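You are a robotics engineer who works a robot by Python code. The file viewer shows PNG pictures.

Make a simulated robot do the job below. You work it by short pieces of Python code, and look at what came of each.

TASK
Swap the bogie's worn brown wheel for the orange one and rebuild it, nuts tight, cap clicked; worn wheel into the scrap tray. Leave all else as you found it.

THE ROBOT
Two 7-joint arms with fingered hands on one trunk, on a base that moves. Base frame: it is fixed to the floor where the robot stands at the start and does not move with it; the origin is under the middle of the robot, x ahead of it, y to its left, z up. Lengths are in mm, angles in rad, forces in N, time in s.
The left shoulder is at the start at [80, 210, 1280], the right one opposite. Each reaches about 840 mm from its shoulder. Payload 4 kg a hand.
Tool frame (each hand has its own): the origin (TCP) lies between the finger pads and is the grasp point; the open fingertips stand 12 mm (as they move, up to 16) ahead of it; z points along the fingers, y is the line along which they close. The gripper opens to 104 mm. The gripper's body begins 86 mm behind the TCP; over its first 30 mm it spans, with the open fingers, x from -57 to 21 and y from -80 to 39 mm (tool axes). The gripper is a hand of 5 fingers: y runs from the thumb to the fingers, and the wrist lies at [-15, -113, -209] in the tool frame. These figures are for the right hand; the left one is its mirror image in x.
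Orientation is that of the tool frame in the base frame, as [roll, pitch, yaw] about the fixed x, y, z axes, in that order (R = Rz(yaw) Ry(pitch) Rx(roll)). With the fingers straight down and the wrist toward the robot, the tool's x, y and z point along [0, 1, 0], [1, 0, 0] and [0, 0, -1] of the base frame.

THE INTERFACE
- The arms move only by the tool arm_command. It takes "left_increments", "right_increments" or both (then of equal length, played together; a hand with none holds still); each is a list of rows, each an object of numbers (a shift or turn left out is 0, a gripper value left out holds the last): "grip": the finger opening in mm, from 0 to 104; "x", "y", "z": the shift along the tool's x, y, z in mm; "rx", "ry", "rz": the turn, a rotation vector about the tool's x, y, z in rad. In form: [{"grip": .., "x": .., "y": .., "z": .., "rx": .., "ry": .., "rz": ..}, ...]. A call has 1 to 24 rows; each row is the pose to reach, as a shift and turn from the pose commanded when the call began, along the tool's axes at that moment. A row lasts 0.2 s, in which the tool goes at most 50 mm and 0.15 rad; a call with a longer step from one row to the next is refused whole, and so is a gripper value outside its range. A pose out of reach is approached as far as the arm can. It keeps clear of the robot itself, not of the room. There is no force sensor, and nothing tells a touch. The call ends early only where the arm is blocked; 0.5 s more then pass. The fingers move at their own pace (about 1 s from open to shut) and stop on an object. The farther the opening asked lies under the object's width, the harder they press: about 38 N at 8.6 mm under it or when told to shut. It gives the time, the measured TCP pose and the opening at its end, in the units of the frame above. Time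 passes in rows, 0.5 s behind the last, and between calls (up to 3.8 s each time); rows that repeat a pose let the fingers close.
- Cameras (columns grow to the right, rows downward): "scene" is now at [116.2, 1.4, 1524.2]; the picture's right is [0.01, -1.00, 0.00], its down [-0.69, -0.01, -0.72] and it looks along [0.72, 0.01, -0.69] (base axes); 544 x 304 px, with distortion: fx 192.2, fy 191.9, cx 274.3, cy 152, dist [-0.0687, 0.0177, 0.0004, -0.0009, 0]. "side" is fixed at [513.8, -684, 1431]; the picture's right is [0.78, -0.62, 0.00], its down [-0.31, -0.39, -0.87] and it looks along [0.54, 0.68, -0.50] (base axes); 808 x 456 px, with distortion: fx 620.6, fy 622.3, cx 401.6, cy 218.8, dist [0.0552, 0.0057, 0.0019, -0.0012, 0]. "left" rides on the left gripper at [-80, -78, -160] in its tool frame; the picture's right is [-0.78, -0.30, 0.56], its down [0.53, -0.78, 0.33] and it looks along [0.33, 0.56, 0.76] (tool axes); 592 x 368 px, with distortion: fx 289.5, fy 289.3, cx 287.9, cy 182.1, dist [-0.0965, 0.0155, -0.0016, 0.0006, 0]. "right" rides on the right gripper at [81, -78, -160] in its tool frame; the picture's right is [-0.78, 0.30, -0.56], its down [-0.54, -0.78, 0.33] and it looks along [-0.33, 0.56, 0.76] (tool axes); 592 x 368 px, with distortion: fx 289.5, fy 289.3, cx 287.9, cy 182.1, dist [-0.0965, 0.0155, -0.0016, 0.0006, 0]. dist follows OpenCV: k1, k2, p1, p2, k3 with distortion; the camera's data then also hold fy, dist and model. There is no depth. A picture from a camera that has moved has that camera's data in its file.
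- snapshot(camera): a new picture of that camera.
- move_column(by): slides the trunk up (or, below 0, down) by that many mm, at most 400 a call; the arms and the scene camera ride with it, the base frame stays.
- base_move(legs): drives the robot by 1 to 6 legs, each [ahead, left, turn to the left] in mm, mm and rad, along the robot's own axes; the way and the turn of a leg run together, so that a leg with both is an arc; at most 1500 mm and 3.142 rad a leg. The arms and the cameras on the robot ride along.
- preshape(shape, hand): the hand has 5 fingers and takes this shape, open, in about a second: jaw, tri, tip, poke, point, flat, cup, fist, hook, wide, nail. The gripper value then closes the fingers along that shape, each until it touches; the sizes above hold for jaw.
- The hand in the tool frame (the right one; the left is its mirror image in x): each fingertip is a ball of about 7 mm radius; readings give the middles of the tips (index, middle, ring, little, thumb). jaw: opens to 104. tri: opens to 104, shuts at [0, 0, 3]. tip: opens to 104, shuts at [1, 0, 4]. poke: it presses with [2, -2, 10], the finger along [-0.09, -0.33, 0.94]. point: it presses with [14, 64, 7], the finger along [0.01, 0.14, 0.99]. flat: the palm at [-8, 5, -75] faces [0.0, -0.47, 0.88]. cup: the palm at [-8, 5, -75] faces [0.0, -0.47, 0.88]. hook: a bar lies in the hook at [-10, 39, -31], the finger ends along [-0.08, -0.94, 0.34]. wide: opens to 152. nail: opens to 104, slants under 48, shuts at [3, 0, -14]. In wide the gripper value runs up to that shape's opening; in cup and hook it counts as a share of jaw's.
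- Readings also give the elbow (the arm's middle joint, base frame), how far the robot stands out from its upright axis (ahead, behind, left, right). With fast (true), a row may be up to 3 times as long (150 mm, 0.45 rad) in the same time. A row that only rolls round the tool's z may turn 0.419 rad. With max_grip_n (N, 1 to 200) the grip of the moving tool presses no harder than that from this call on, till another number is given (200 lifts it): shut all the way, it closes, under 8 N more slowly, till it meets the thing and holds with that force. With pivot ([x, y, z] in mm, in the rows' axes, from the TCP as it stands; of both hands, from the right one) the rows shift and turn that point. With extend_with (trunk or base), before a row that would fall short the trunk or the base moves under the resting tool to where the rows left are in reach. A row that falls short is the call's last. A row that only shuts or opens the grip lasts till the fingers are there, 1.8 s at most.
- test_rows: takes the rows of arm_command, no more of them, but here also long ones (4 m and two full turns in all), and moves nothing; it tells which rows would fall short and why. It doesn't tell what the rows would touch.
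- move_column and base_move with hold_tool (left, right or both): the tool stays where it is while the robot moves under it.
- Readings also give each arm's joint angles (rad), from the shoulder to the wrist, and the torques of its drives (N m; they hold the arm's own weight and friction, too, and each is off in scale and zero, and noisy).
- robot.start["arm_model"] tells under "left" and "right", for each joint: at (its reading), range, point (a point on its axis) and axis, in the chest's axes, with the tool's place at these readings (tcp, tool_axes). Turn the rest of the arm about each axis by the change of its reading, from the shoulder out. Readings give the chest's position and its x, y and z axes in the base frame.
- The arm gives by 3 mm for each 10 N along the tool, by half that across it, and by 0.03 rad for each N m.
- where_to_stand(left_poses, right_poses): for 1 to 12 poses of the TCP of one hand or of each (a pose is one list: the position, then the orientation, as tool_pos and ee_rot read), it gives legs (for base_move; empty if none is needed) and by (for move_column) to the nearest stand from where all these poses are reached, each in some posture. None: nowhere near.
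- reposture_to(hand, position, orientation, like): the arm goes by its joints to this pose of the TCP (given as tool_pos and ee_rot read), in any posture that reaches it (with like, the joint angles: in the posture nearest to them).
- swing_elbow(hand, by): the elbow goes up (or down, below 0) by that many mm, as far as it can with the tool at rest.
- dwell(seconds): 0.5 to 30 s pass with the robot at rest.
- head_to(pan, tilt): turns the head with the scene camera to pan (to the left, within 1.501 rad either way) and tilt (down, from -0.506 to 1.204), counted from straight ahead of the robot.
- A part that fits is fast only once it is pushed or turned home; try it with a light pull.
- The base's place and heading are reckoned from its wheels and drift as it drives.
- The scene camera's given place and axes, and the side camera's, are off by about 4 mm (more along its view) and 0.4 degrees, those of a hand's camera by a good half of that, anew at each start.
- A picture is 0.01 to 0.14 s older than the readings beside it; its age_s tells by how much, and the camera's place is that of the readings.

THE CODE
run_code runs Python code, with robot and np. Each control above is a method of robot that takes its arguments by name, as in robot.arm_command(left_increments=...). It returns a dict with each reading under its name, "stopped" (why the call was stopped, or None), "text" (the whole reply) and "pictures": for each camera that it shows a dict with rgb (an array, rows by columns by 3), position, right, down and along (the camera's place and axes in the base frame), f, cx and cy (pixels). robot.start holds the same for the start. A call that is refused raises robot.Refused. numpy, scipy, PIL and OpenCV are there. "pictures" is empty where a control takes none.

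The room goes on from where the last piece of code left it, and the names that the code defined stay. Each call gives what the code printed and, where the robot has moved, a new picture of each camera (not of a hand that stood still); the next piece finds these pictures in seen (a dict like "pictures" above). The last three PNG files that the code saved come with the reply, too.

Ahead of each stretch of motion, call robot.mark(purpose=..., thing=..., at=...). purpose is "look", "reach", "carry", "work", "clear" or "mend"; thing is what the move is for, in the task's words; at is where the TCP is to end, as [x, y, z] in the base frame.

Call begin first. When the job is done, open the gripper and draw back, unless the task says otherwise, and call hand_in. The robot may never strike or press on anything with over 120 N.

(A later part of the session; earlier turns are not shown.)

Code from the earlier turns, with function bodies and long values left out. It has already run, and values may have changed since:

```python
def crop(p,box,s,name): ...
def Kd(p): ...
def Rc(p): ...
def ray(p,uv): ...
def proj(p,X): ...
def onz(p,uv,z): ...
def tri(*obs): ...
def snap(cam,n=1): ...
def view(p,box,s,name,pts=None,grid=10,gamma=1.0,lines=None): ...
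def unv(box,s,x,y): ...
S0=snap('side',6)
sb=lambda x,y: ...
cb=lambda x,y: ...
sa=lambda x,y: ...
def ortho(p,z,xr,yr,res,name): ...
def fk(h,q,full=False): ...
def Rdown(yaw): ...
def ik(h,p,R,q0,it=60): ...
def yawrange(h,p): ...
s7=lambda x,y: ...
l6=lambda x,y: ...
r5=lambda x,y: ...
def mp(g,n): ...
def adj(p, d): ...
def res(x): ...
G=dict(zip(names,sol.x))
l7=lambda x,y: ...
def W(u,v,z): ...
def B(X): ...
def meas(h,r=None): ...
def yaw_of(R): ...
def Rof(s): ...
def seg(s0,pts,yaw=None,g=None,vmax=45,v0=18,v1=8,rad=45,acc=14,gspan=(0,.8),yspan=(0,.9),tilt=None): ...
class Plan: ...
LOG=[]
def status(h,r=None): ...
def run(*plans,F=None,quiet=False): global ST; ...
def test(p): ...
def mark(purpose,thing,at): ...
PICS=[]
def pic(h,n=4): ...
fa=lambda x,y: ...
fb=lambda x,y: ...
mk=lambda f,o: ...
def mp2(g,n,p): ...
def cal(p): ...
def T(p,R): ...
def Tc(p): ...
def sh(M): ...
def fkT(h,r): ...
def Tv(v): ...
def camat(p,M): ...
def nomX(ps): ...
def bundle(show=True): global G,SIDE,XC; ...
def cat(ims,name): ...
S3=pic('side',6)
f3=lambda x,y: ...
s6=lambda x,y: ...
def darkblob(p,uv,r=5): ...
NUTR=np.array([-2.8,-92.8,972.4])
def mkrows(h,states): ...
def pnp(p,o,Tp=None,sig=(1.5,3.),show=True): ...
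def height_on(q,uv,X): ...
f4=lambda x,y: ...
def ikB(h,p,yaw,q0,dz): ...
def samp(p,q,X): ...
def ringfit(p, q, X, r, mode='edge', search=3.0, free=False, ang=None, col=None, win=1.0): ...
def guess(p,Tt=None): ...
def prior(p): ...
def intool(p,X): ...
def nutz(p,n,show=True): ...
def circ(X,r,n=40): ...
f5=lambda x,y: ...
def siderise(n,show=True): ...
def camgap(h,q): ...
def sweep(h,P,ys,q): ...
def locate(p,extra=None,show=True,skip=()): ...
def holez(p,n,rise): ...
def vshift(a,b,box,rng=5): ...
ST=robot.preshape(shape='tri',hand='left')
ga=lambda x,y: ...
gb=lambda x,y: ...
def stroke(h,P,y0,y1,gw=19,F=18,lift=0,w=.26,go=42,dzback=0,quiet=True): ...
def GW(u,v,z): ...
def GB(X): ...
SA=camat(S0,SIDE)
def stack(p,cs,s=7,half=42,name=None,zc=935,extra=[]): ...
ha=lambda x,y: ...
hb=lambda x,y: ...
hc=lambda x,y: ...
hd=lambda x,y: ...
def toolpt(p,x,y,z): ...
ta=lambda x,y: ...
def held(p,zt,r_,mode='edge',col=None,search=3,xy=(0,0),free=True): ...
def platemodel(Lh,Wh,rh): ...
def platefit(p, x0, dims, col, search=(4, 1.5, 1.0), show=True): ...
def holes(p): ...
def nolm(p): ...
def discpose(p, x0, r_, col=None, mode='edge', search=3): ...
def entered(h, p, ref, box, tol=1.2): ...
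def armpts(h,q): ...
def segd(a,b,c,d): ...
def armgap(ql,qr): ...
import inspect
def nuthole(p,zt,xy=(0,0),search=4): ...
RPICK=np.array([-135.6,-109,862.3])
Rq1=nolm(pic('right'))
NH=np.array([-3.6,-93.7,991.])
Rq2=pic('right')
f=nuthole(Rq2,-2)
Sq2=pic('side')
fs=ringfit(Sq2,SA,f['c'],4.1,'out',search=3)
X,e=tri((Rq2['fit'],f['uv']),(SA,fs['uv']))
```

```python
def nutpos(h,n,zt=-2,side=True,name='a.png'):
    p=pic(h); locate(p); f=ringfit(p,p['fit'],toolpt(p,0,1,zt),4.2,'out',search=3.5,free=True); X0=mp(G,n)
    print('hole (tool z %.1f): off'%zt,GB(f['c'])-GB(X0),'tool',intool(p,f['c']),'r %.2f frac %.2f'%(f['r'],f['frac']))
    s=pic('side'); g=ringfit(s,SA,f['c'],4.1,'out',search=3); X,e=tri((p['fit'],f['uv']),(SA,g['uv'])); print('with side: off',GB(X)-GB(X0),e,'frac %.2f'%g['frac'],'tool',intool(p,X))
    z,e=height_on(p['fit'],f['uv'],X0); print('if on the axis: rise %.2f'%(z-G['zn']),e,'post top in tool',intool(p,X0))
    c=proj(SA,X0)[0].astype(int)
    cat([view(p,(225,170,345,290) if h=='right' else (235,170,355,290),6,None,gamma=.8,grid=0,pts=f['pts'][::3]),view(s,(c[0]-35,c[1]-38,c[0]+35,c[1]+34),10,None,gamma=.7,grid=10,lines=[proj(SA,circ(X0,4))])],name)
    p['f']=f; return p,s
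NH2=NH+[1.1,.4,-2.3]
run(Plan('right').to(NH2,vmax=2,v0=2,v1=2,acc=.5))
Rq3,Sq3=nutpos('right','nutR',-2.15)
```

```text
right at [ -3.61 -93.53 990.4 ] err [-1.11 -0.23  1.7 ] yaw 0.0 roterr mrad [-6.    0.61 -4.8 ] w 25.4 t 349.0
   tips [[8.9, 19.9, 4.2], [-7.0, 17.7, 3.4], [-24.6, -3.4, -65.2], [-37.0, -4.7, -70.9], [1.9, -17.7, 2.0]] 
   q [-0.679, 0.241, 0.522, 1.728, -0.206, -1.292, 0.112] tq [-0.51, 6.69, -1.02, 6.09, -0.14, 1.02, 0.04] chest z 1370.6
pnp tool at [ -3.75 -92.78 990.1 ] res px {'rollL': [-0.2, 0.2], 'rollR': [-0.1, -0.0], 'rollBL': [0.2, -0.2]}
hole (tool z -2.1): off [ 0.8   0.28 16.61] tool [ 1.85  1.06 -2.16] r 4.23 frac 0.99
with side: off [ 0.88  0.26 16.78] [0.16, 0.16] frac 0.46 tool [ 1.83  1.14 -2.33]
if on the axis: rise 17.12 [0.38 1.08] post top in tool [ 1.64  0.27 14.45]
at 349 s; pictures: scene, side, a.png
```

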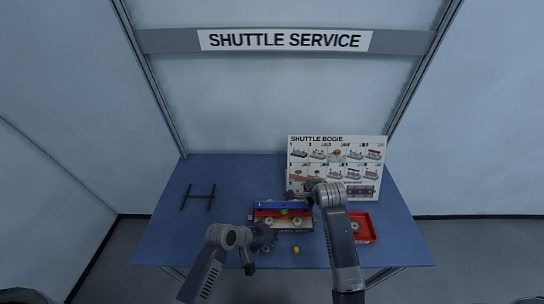

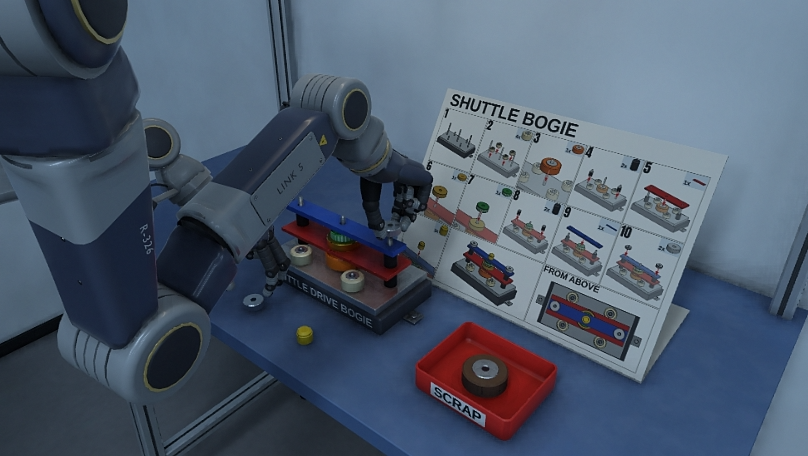

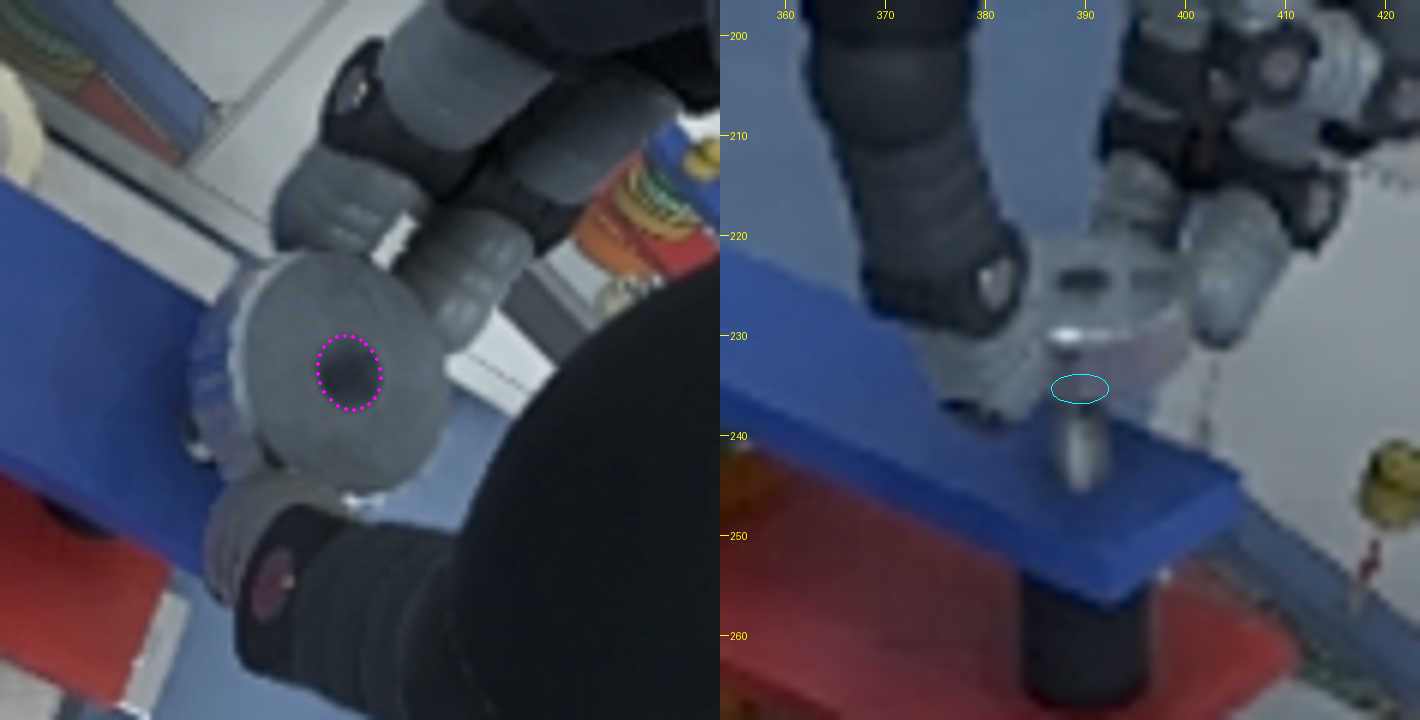

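```python
ims=[]
for p,zt in ((Rq1,-2.15),(Rq2,-2.15),(Rq3,-2.15)):
    q=p['fit']; f=ringfit(p,q,toolpt(p,1,1,zt),4.2,'out',search=3,free=True); c=f['c']
    ims.append(view(p,(250,200,310,265),9,None,gamma=.7,grid=0,pts=np.vstack([proj(q,circ(c,14.1))[::3],proj(q,circ(c-[0,0,1],15))[::3],proj(q,circ(c-[0,0,10],15))[::3]])))
cat(ims,'a.png')
c=proj(SA,mp(G,'nutR'))[0].astype(int)
cat([view(s,(c[0]-20,c[1]-22,c[0]+20,c[1]+18),13,None,gamma=.7,grid=0) for s in (Sq2,Sq3,S0)],'b.png')
```

```text
at 349 s; pictures: a.png, b.png
```

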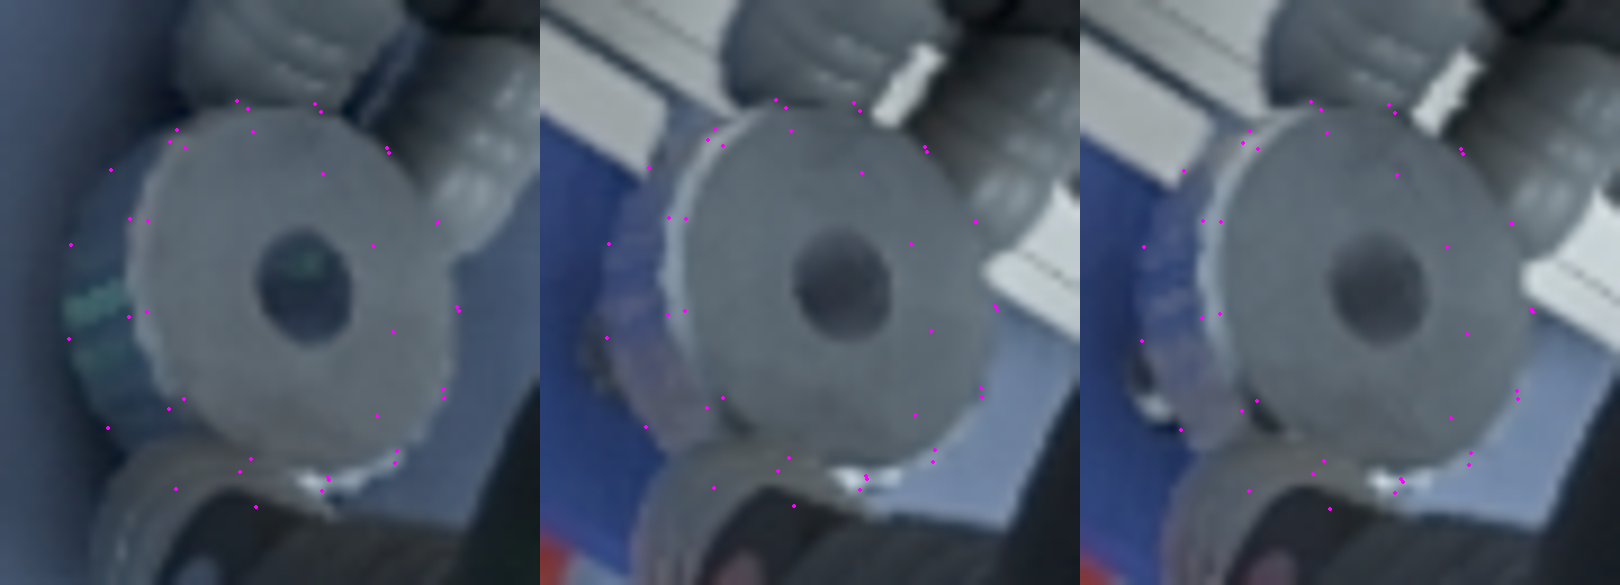

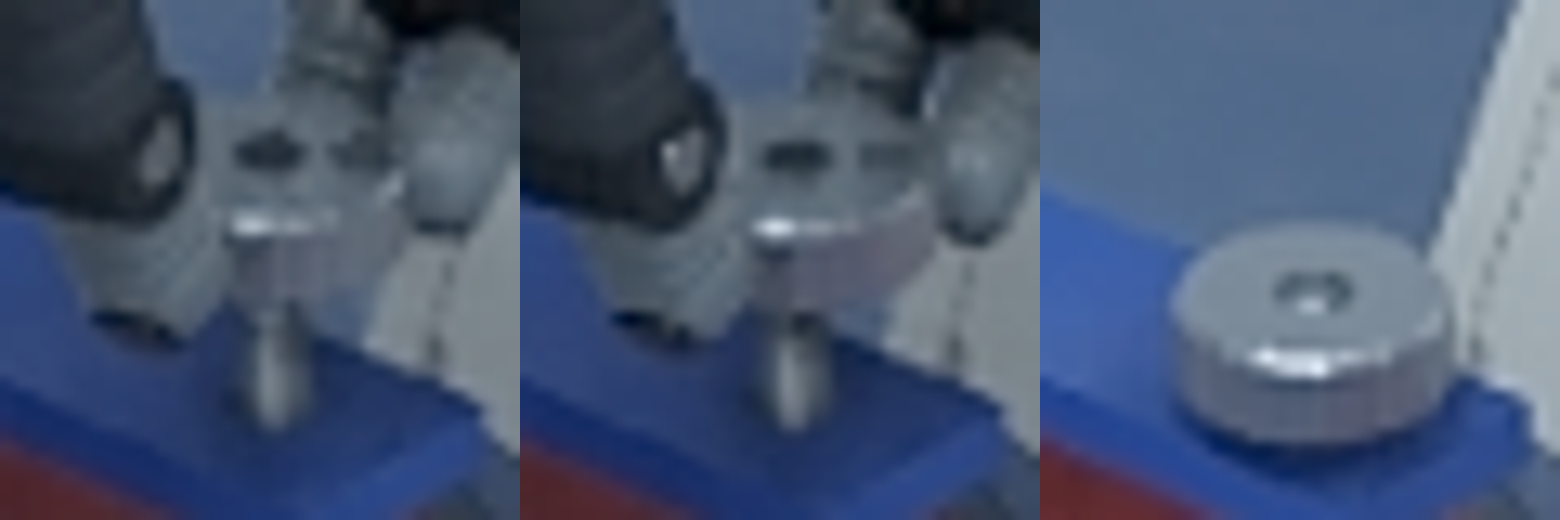

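```python
NH3=NH2+[-.6,-.2,0]
run(Plan('right').to(NH3+[0,0,-1],NH3+[0,0,-10],vmax=2,v0=1,v1=2,acc=.5,rad=.5))
Rq4,Sq4=nutpos('right','nutR',-2.15)
```

```text
right at [ -5.06 -93.11 980.6 ] err [-1.96  0.39  1.9 ] yaw 0.0 roterr mrad [-6.   -0.58 -4.79] w 25.7 t 350.6
   tips [[8.9, 19.9, 4.2], [-7.0, 17.7, 3.4], [-24.6, -3.4, -65.2], [-37.0, -4.7, -70.9], [0.6, -19.9, 1.5]] 
   q [-0.681, 0.222, 0.52, 1.712, -0.201, -1.26, 0.126] tq [-0.52, 6.2, -0.76, 5.65, -0.08, 0.81, 0.03] chest z 1370.6
pnp tool at [ -5.02 -92.65 979.98] res px {'rollL': [-0.1, 0.0], 'rollR': [0.1, -0.1]}
hole (tool z -2.1): off [-0.52  0.6   6.49] tool [ 2.04  1.01 -2.16] r 4.27 frac 1.00
with side: off [-0.28  0.49  6.7 ] [0.34, 0.34] frac 0.54 tool [ 1.93  1.26 -2.37]
if on the axis: rise 5.38 [0.02 0.07] post top in tool [1.48 1.54 4.33]
at 351 s; pictures: scene, right, side, a.png
```

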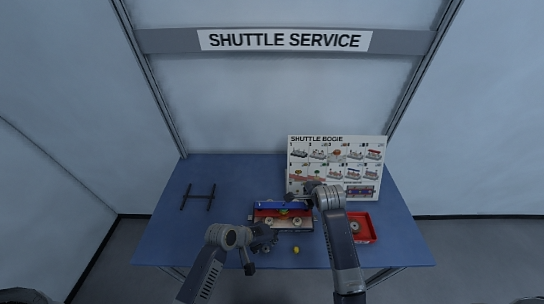

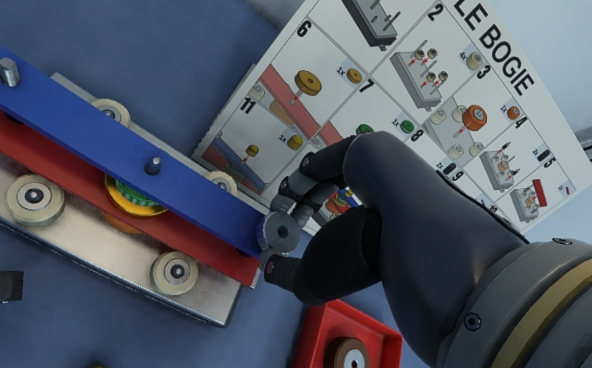

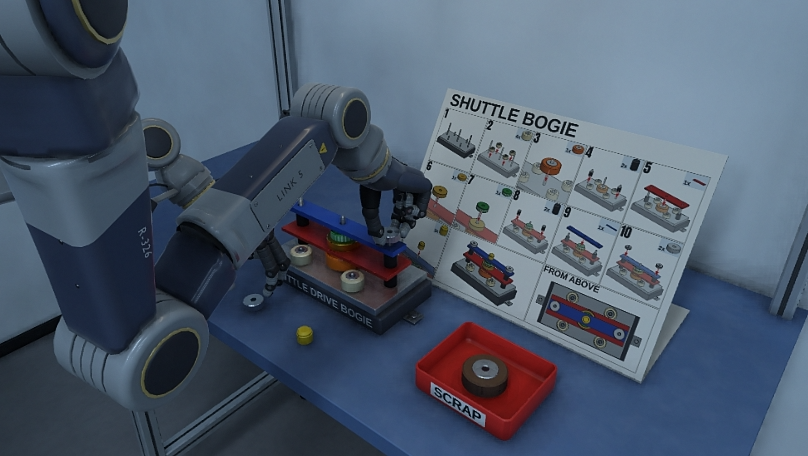

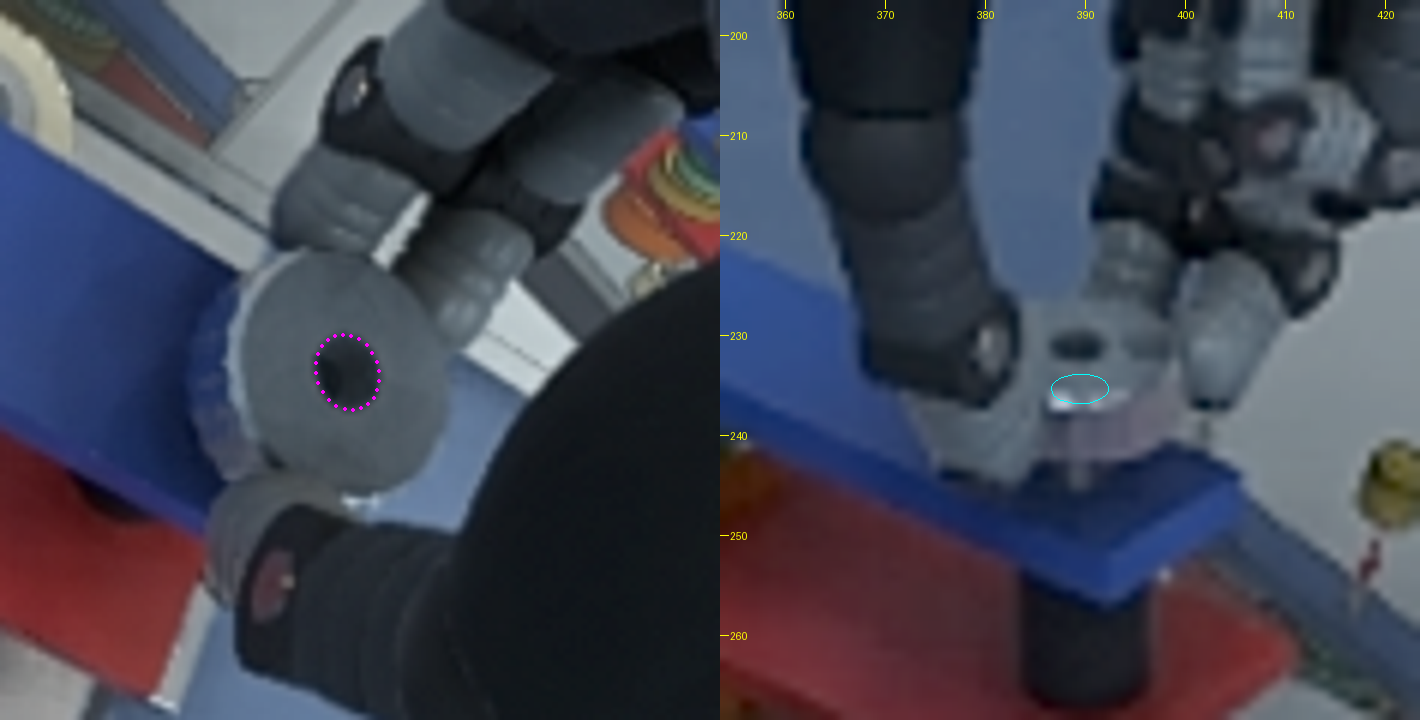

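```python
mark('work','nuts',(-3.2,-92.7,972.4))
a=Plan('right').dz(-1.2,v=1.2)
p0=a.last['p'].copy(); p1=np.array([-3.2,-92.7,977.0])
for i in range(1,9): a.rows.append(dict(a.last,p=p0+(p1-p0)*i/8,yaw=-1.7*i/8))
run(a,F=14)
Rq5,Sq5=nutpos('right','nutR',-2.15)
```

```text
right at [ -4.48 -90.06 979.4 ] err [-1.28  2.64  2.4 ] yaw -1.7 roterr mrad [-7.92 -1.99 -1.81] w 22.1 t 353.0
   tips [[9.4, 18.2, 4.6], [-7.8, 16.4, 2.7], [-24.6, -3.4, -65.2], [-37.0, -4.7, -70.9], [-1.0, -19.0, 3.2]] 
   q [-0.791, 0.756, 0.665, 1.044, -1.077, -1.857, 1.791] tq [0.79, 10.28, -1.7, 4.09, -0.96, -0.15, 0.06] chest z 1370.1
pnp tool at [ -5.31 -89.89 978.66] res px {'rollBR': [0.0, 0.0]}
hole (tool z -2.1): off [-0.03  0.99  5.18] tool [ 1.83  0.1  -2.15] r 4.29 frac 1.00
with side: off [0.25 0.73 5.24] [0.38, 0.38] frac 0.69 tool [ 2.14  0.32 -2.21]
if on the axis: rise 4.34 [-0.42 -1.12] post top in tool [1.98 1.04 3.04]
at 353 s; pictures: scene, right, side, a.png
```

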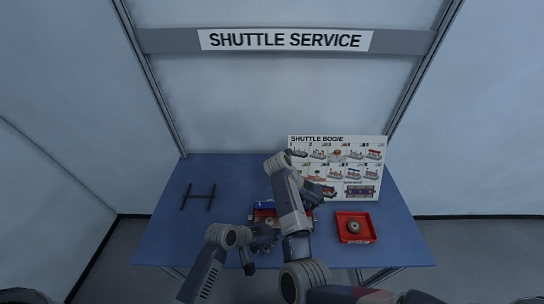

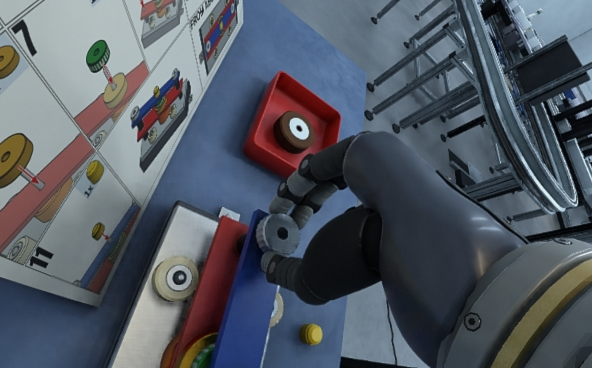

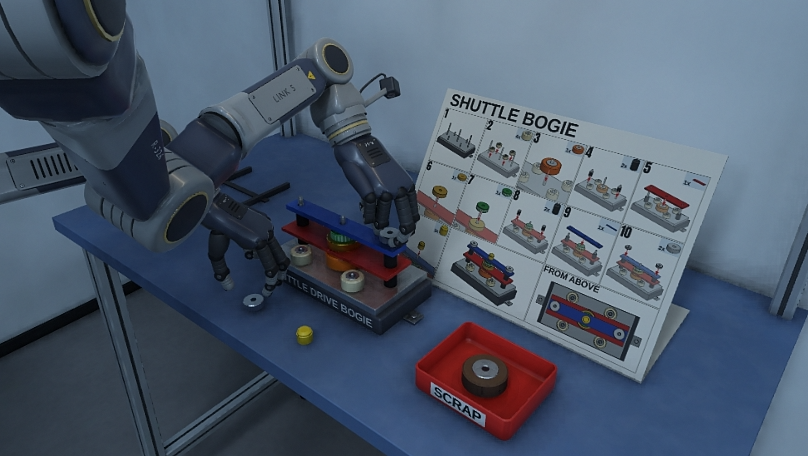

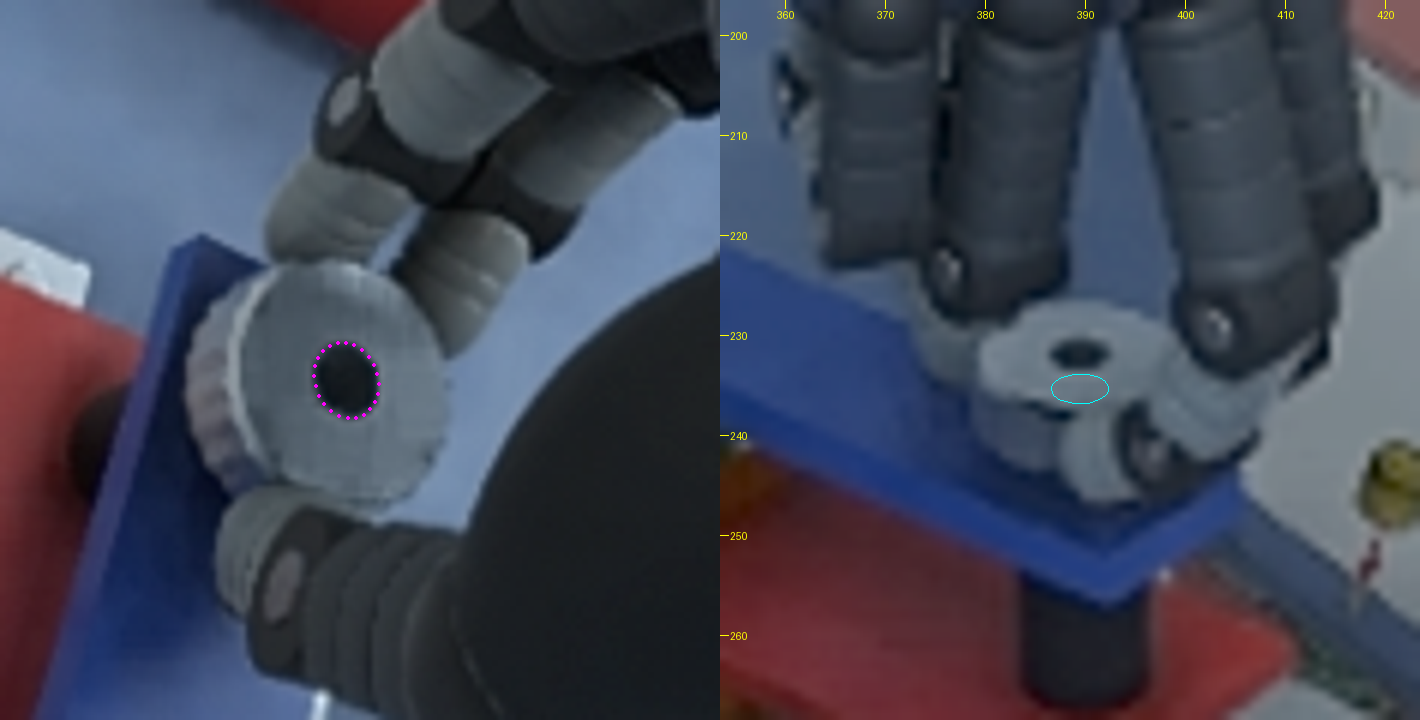

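```python
def siderise(s,n,r0):
    X0=mp(G,n); g=ringfit(s,SA,X0+[0,0,r0],4.1,'out',search=3); z,e=height_on(SA,g['uv'],X0); print('side: rise %.2f'%(z-G['zn']),e,'frac %.2f'%g['frac'],g['uv']); return z-G['zn']
siderise(Sq5,'nutR',5)
PN=np.array([-3.2,-92.7,972.4]); rise=5.3; turned=1.7
for k in range(2):
    stroke('right',PN+[0,0,rise-.5],1.1,-1.7,gw=19,F=16); rise-=.67; turned+=2.8
    s=pic('side',2); siderise(s,'nutR',rise); print(ST['right_gripper_width'],ST['right_joint torques'])
Rq6,Sq6=nutpos('right','nutR',-2.15)
```

```text
side: rise 5.63 [ 0.01 -0.  ] frac 0.71 [389.46 231.96]
side: rise 5.25 [-0.08  0.  ] frac 0.62 [389.56 232.19]
23.1 [0.99, 10.75, -1.53, 4.8, -1.81, -1.61, -0.02]
side: rise 4.30 [-0.01  0.  ] frac 0.56 [389.49 232.76]
22.7 [0.64, 10.36, -1.57, 4.73, -1.62, -1.32, -0.06]
pnp tool at [ -2.21 -90.97 977.87] res px {'rollBR': [0.0, -0.0]}
hole (tool z -2.1): off [0.37 0.5  4.39] tool [-0.9  -0.14 -2.17] r 4.30 frac 0.89
with side: off [0.26 0.3  4.08] [0.09, 0.09] frac 0.57 tool [-0.99  0.07 -1.86]
if on the axis: rise 3.54 [-0.09 -0.23] post top in tool [-1.26  0.38  2.22]
at 367 s; pictures: scene, side, a.png
```

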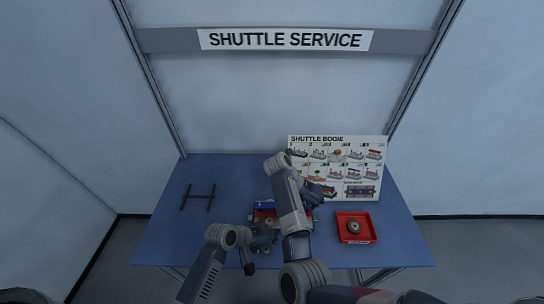

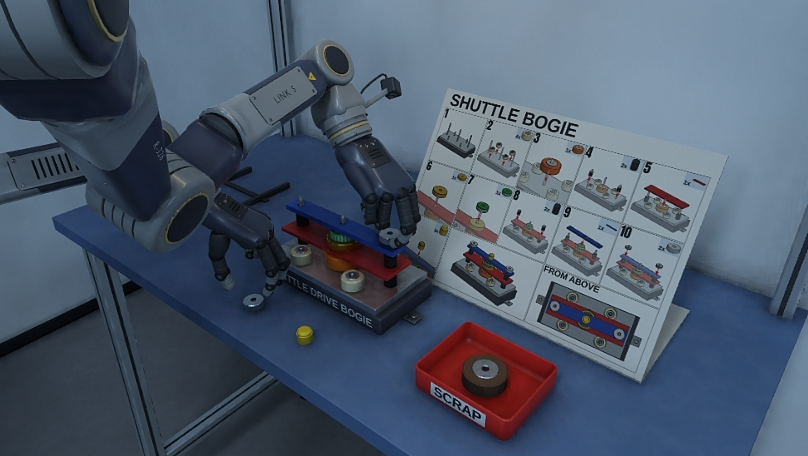

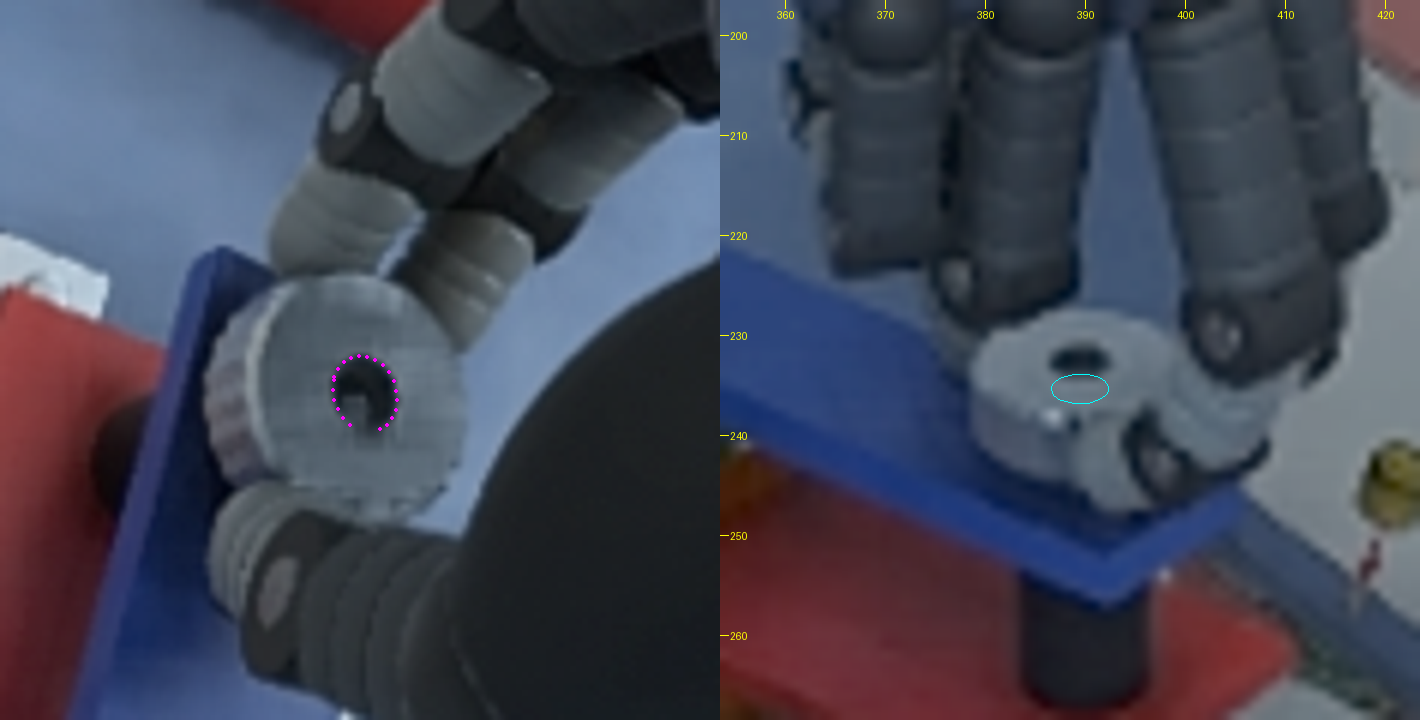

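```python
def cw(h,P,y0,y1,gw=19,F=16,w=.26,go=42,de=(0,0,-.6),quiet=True):
    a=Plan(h).grip(go); P=np.array(P,float)
    a.rows.append(dict(a.last,p=P,yaw=a.last['yaw']+.14)); a.turn(y0,w=.4); a.wait(1); a.grip(gw)
    a.turn(y0-.13,w=.14); n=int(np.ceil((y0-.13-y1)/.145 if False else (y0-.13-y1)/w)); 
    for i in range(1,n+1): a.rows.append(dict(a.last,p=P+np.array(de)*i/n,yaw=y0-.13-(y0-.13-y1)*i/n))
    assert len(a.rows)<=24,len(a.rows)
    return a
# rows that shift and turn at once may only turn 0.15 rad unless the shift is tiny: ask first
test(cw('right',PN+[0,0,3.8],1.1,-1.7,de=(-.8,0,-.6)))
```

```text
every row is in reach
right fingertips at the last pose, as now bent (base frame): [[975.0, -101.0, 974.0], [957.0, -103.0, 973.0], [939.0, -83.0, 1042.0], [927.0, -83.0, 1047.0], [963.0, -66.0, 974.0]]
at 367 s; pictures: scene, side
```

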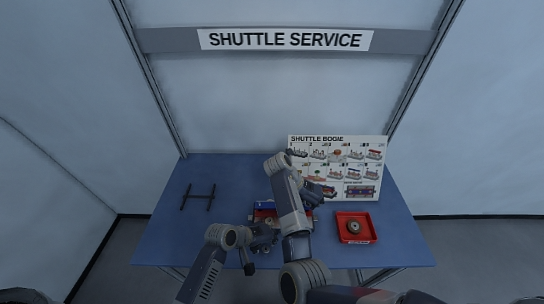

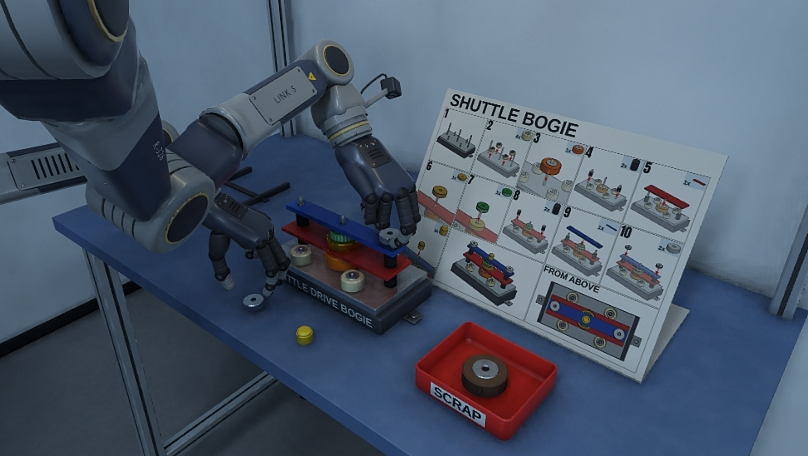

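```python
rise=4.1; RH=[]
for k in range(4):
    run(cw('right',PN+[0,0,rise-.2],1.1,-1.7,de=(-.8,0,-.6)),F=16,quiet=True); rise-=.67; turned+=2.8
    s=pic('side',3); siderise(s,'nutR',rise); p=pic('right',2); RH.append((p,s)); print(ST['right_gripper_width'],ST['right_joint torques'],ST['right_fingertips'][4])
    if ST['right_gripper_width']<20: break
Rq7,Sq7=nutpos('right','nutR',-2.15)
cat([view(p,(245,200,315,270),5.5,None,gamma=.8,grid=0) for p,s in RH],'b.png')
```

```text
side: rise 3.86 [-0.01  0.  ] frac 0.65 [389.49 233.03]
24.3 [1.14, 10.11, -1.22, 4.28, -1.5, -0.97, 0.01] [0.8, -17.4, 1.7]
side: rise 3.47 [ 0.01 -0.  ] frac 0.64 [389.48 233.27]
23.5 [0.96, 10.33, -1.72, 4.24, -1.62, -1.41, -0.04] [2.3, -19.2, 2.3]
side: rise 2.71 [-0.01  0.  ] frac 0.39 [389.49 233.74]
22.6 [0.67, 9.98, -1.46, 4.53, -1.56, -1.37, -0.07] [1.2, -18.9, 3.2]
side: rise 2.19 [-0.11  0.  ] frac 0.57 [389.6  234.05]
22.7 [0.62, 9.12, -1.0, 3.9, -1.27, -1.7, -0.11] [2.2, -18.9, 3.4]
pnp tool at [ -3.3  -90.28 974.7 ] res px {'rollBR': [0.1, 0.1]}
hole (tool z -2.1): off [0.05 0.37 1.22] tool [-0.04  0.59 -2.15] r 4.37 frac 0.88
with side: off [0.49 0.48 1.78] [0.18, 0.18] frac 0.58 tool [ 0.39  0.43 -2.72]
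if on the axis: rise 0.85 [-0.14 -0.36] post top in tool [-0.05  0.95 -0.93]
at 394 s; pictures: scene, side, a.png, b.png
```

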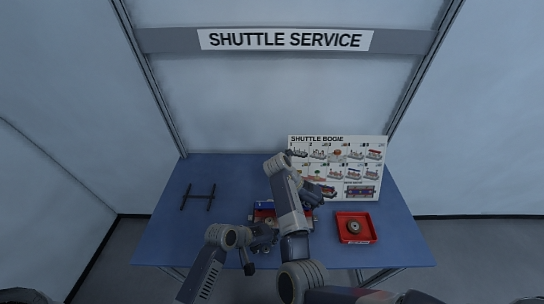

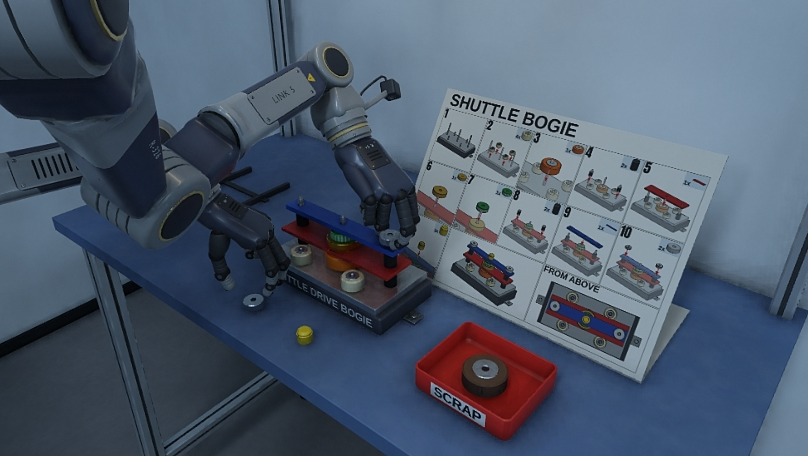

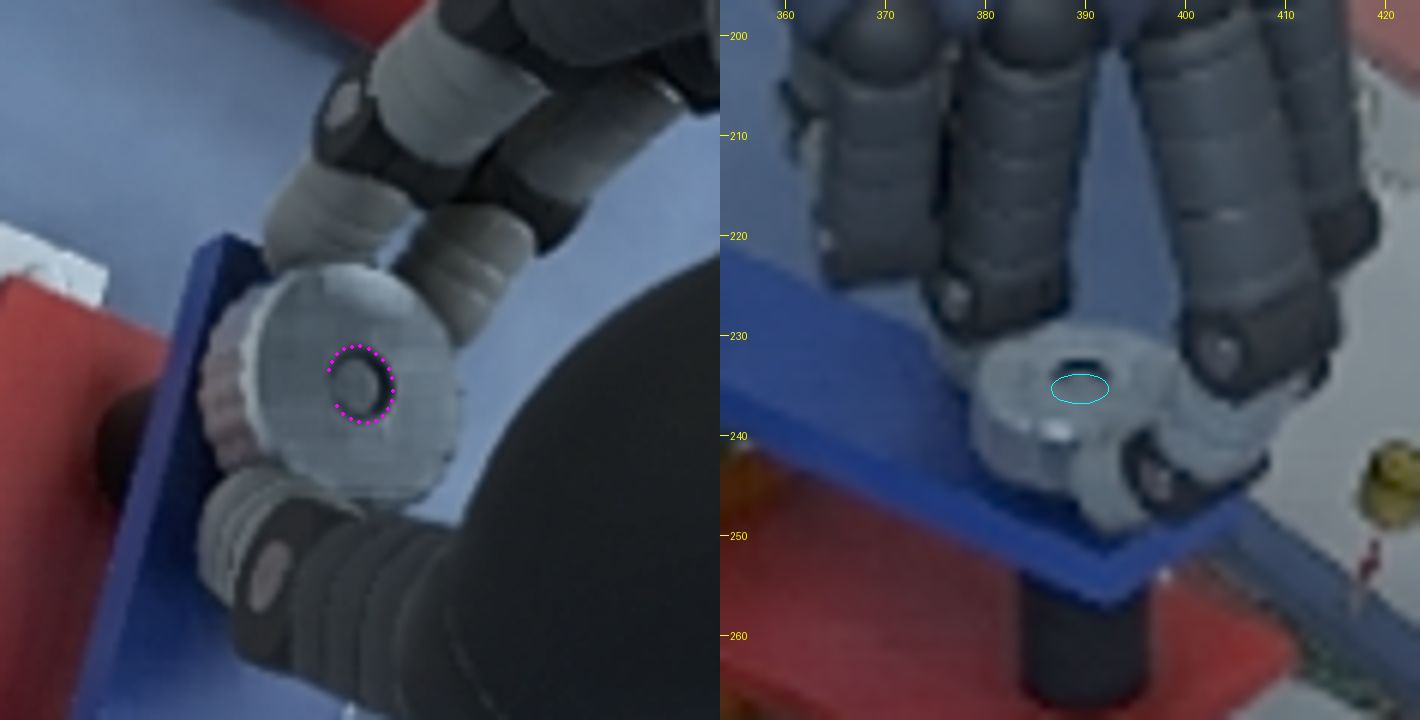

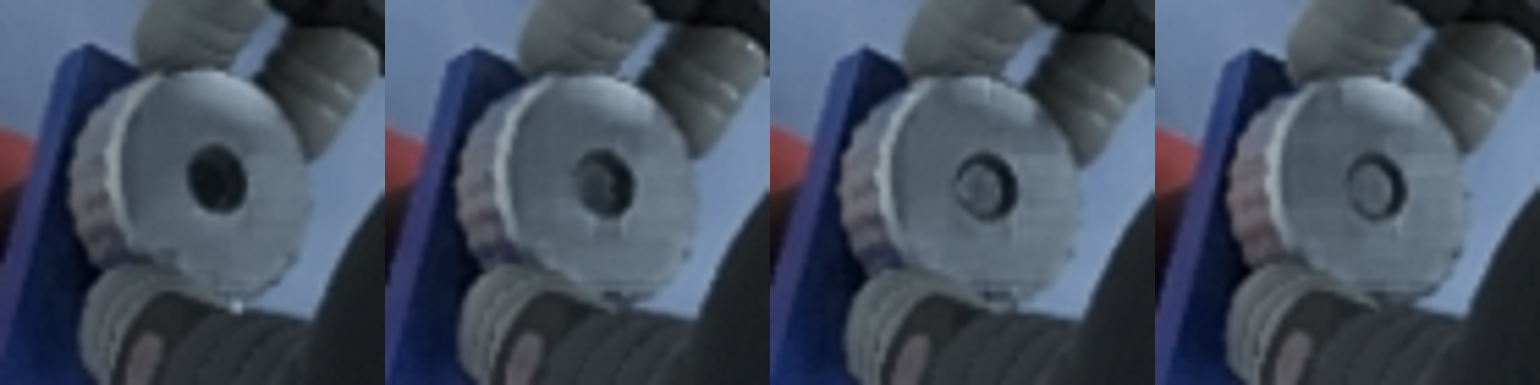

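```python
siderise(S0,'nutR',0); siderise(S3,'nutR',0)
rise=1.6
for k in range(2):
    run(cw('right',PN+[0,0,rise],1.1,-1.7,de=(-.8,0,-.6)),F=18,quiet=True); rise-=.65; turned+=2.8
    s=pic('side',3); siderise(s,'nutR',rise); p=pic('right',3); RH.append((p,s)); print(ST['right_gripper_width'],ST['right_joint torques'],ST['right_fingertips'])
    if ST['right_gripper_width']<20: break
cat([view(p,(245,200,315,270),7,None,gamma=.8,grid=0) for p,s in RH[-3:]],'b.png')
c=proj(SA,mp(G,'nutR'))[0].astype(int)
cat([view(s,(c[0]-20,c[1]-17,c[0]+20,c[1]+23),10,None,gamma=.7,grid=0,lines=[proj(SA,circ(mp(G,'nutR'),14.1))]) for s in [r[1] for r in RH[-3:]]+[S0]],'a.png')
```

```text
side: rise 0.83 [-0.06  0.  ] frac 0.35 [389.56 234.88]
side: rise 1.02 [-0.11  0.  ] frac 0.29 [389.61 234.76]
side: rise 2.05 [-0.06  0.  ] frac 0.58 [389.55 234.14]
21.2 [0.84, 9.82, -1.13, 4.1, -1.32, -1.81, -0.15] [[9.1, 17.5, 4.3], [-8.7, 17.5, 2.5], [-25.8, -4.6, -64.8], [-36.7, -5.3, -69.9], [1.6, -18.7, 3.1]]
side: rise 0.88 [-0.05  0.  ] frac 0.53 [389.54 234.85]
22.5 [-0.12, 8.29, -1.23, 4.03, -1.33, -1.84, -0.16] [[9.2, 16.4, 4.4], [-7.8, 18.1, 2.8], [-24.4, -4.8, -64.9], [-36.7, -5.3, -69.9], [1.6, -18.7, 3.1]]
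at 408 s; pictures: scene, side, b.png, a.png
```

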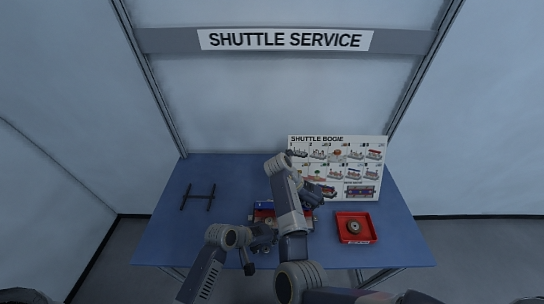

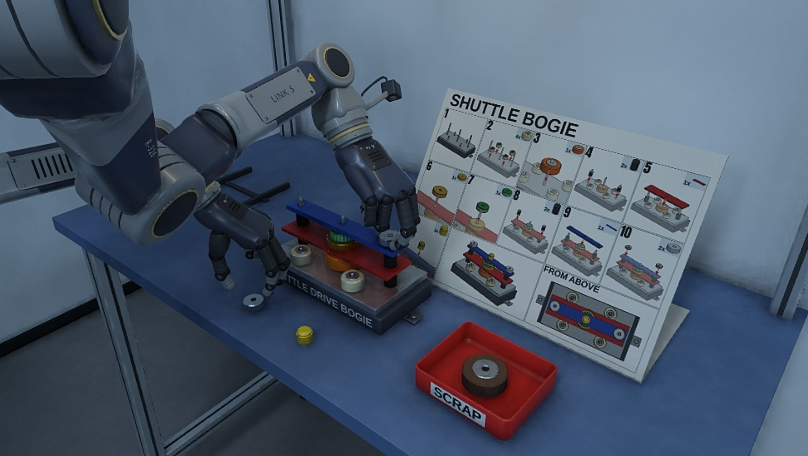

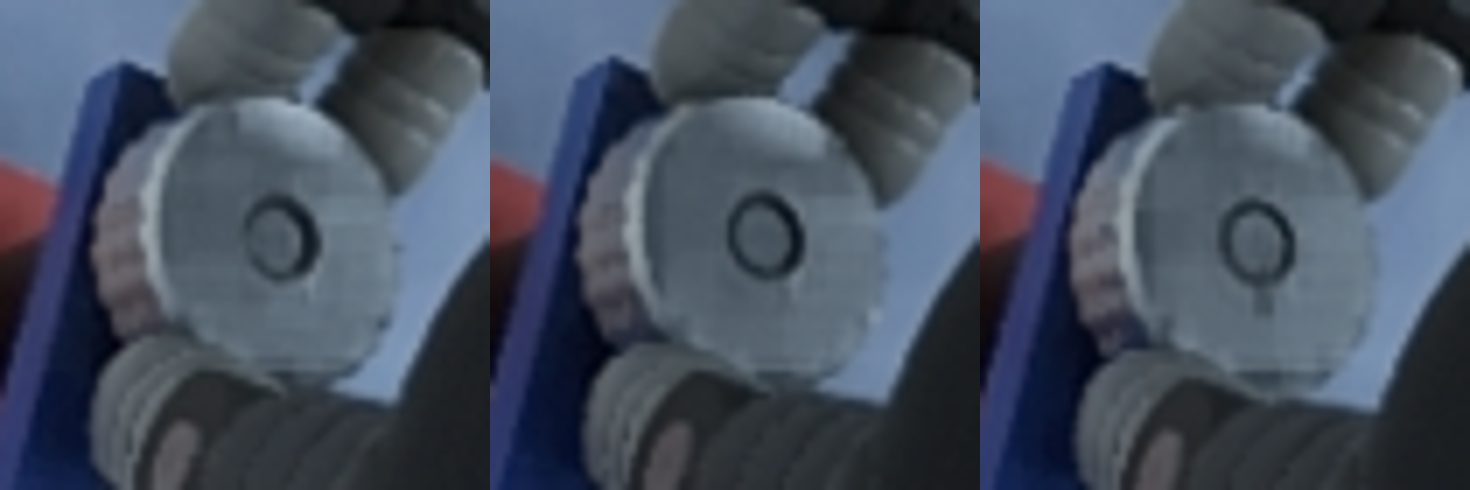

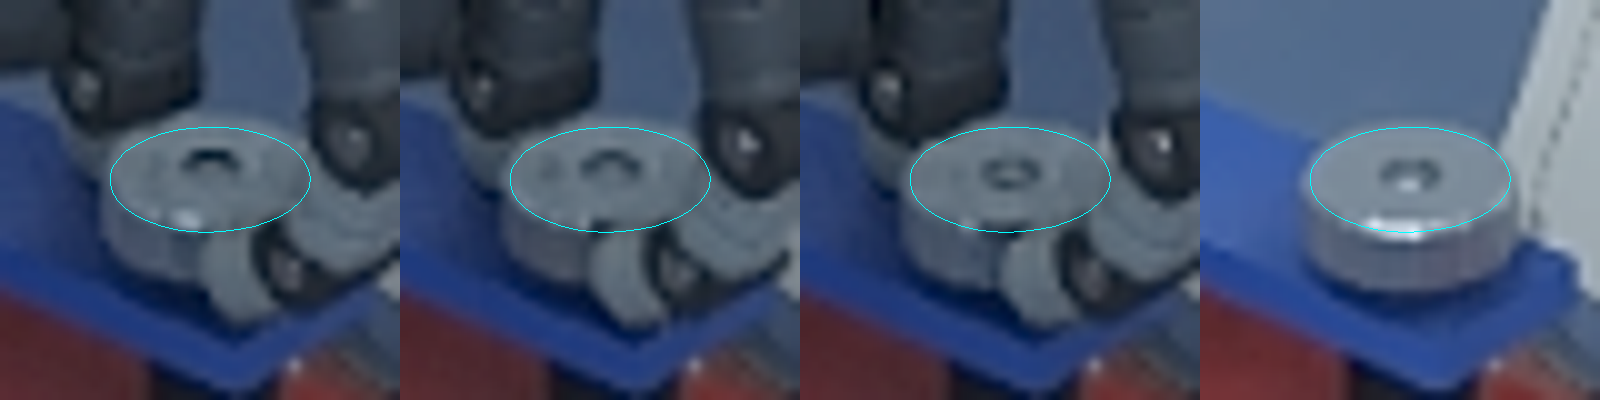

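```python
def wrench(h,r=None,q0=None):
    r=r or ST; q=np.array(r[h+'_joint angles']); x,R,pts,axs=fk(h,q,True)
    J=np.array([np.r_[np.cross(a,(x-p)/1000),a] for p,a in zip(pts,axs)]); return J,np.array(r[h+'_joint torques'])
J,t=wrench('right'); print(J.round(2)[4:])
PT=PN+[-.3,0,.4]
a=Plan('right').grip(42); a.rows.append(dict(a.last,p=PT,yaw=-1.56)); a.turn(.6,w=.4).wait(1).grip(18).turn(0,w=.15)
run(a,F=24,quiet=True); TT=[pic('right',3)]; print(0,ST['right_gripper_width'],ST['right_joint torques'],ST['right_fingertips'])
run(Plan('right').turn(-.6,w=.15),quiet=True); TT.append(pic('right',3)); print(-.6,ST['right_gripper_width'],ST['right_joint torques'],ST['right_fingertips'])
cat([view(p,(245,200,315,270),10,None,gamma=.8,grid=0) for p in TT],'b.png')
```

```text
[[-0.03  0.2  -0.11  0.98  0.19  0.07]
 [ 0.23  0.02 -0.01  0.11 -0.8   0.59]
 [ 0.03 -0.02  0.01 -0.06 -0.6  -0.8 ]]
0 23.4 [1.0, 6.32, 0.1, 6.39, -0.87, 0.9, -0.04] [[9.1, 19.5, 4.6], [-8.8, 19.3, 4.1], [-24.7, -3.8, -66.0], [-36.7, -5.0, -71.4], [0.0, -18.0, 2.6]]
-0.6 20.6 [1.49, 6.06, 0.01, 5.17, -1.43, -0.05, -0.13] [[10.5, 18.1, 4.0], [-8.8, 18.7, 4.5], [-24.7, -3.8, -66.0], [-36.7, -5.0, -71.4], [0.0, -18.0, 2.6]]
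at 414 s; pictures: scene, right, side, b.png
```

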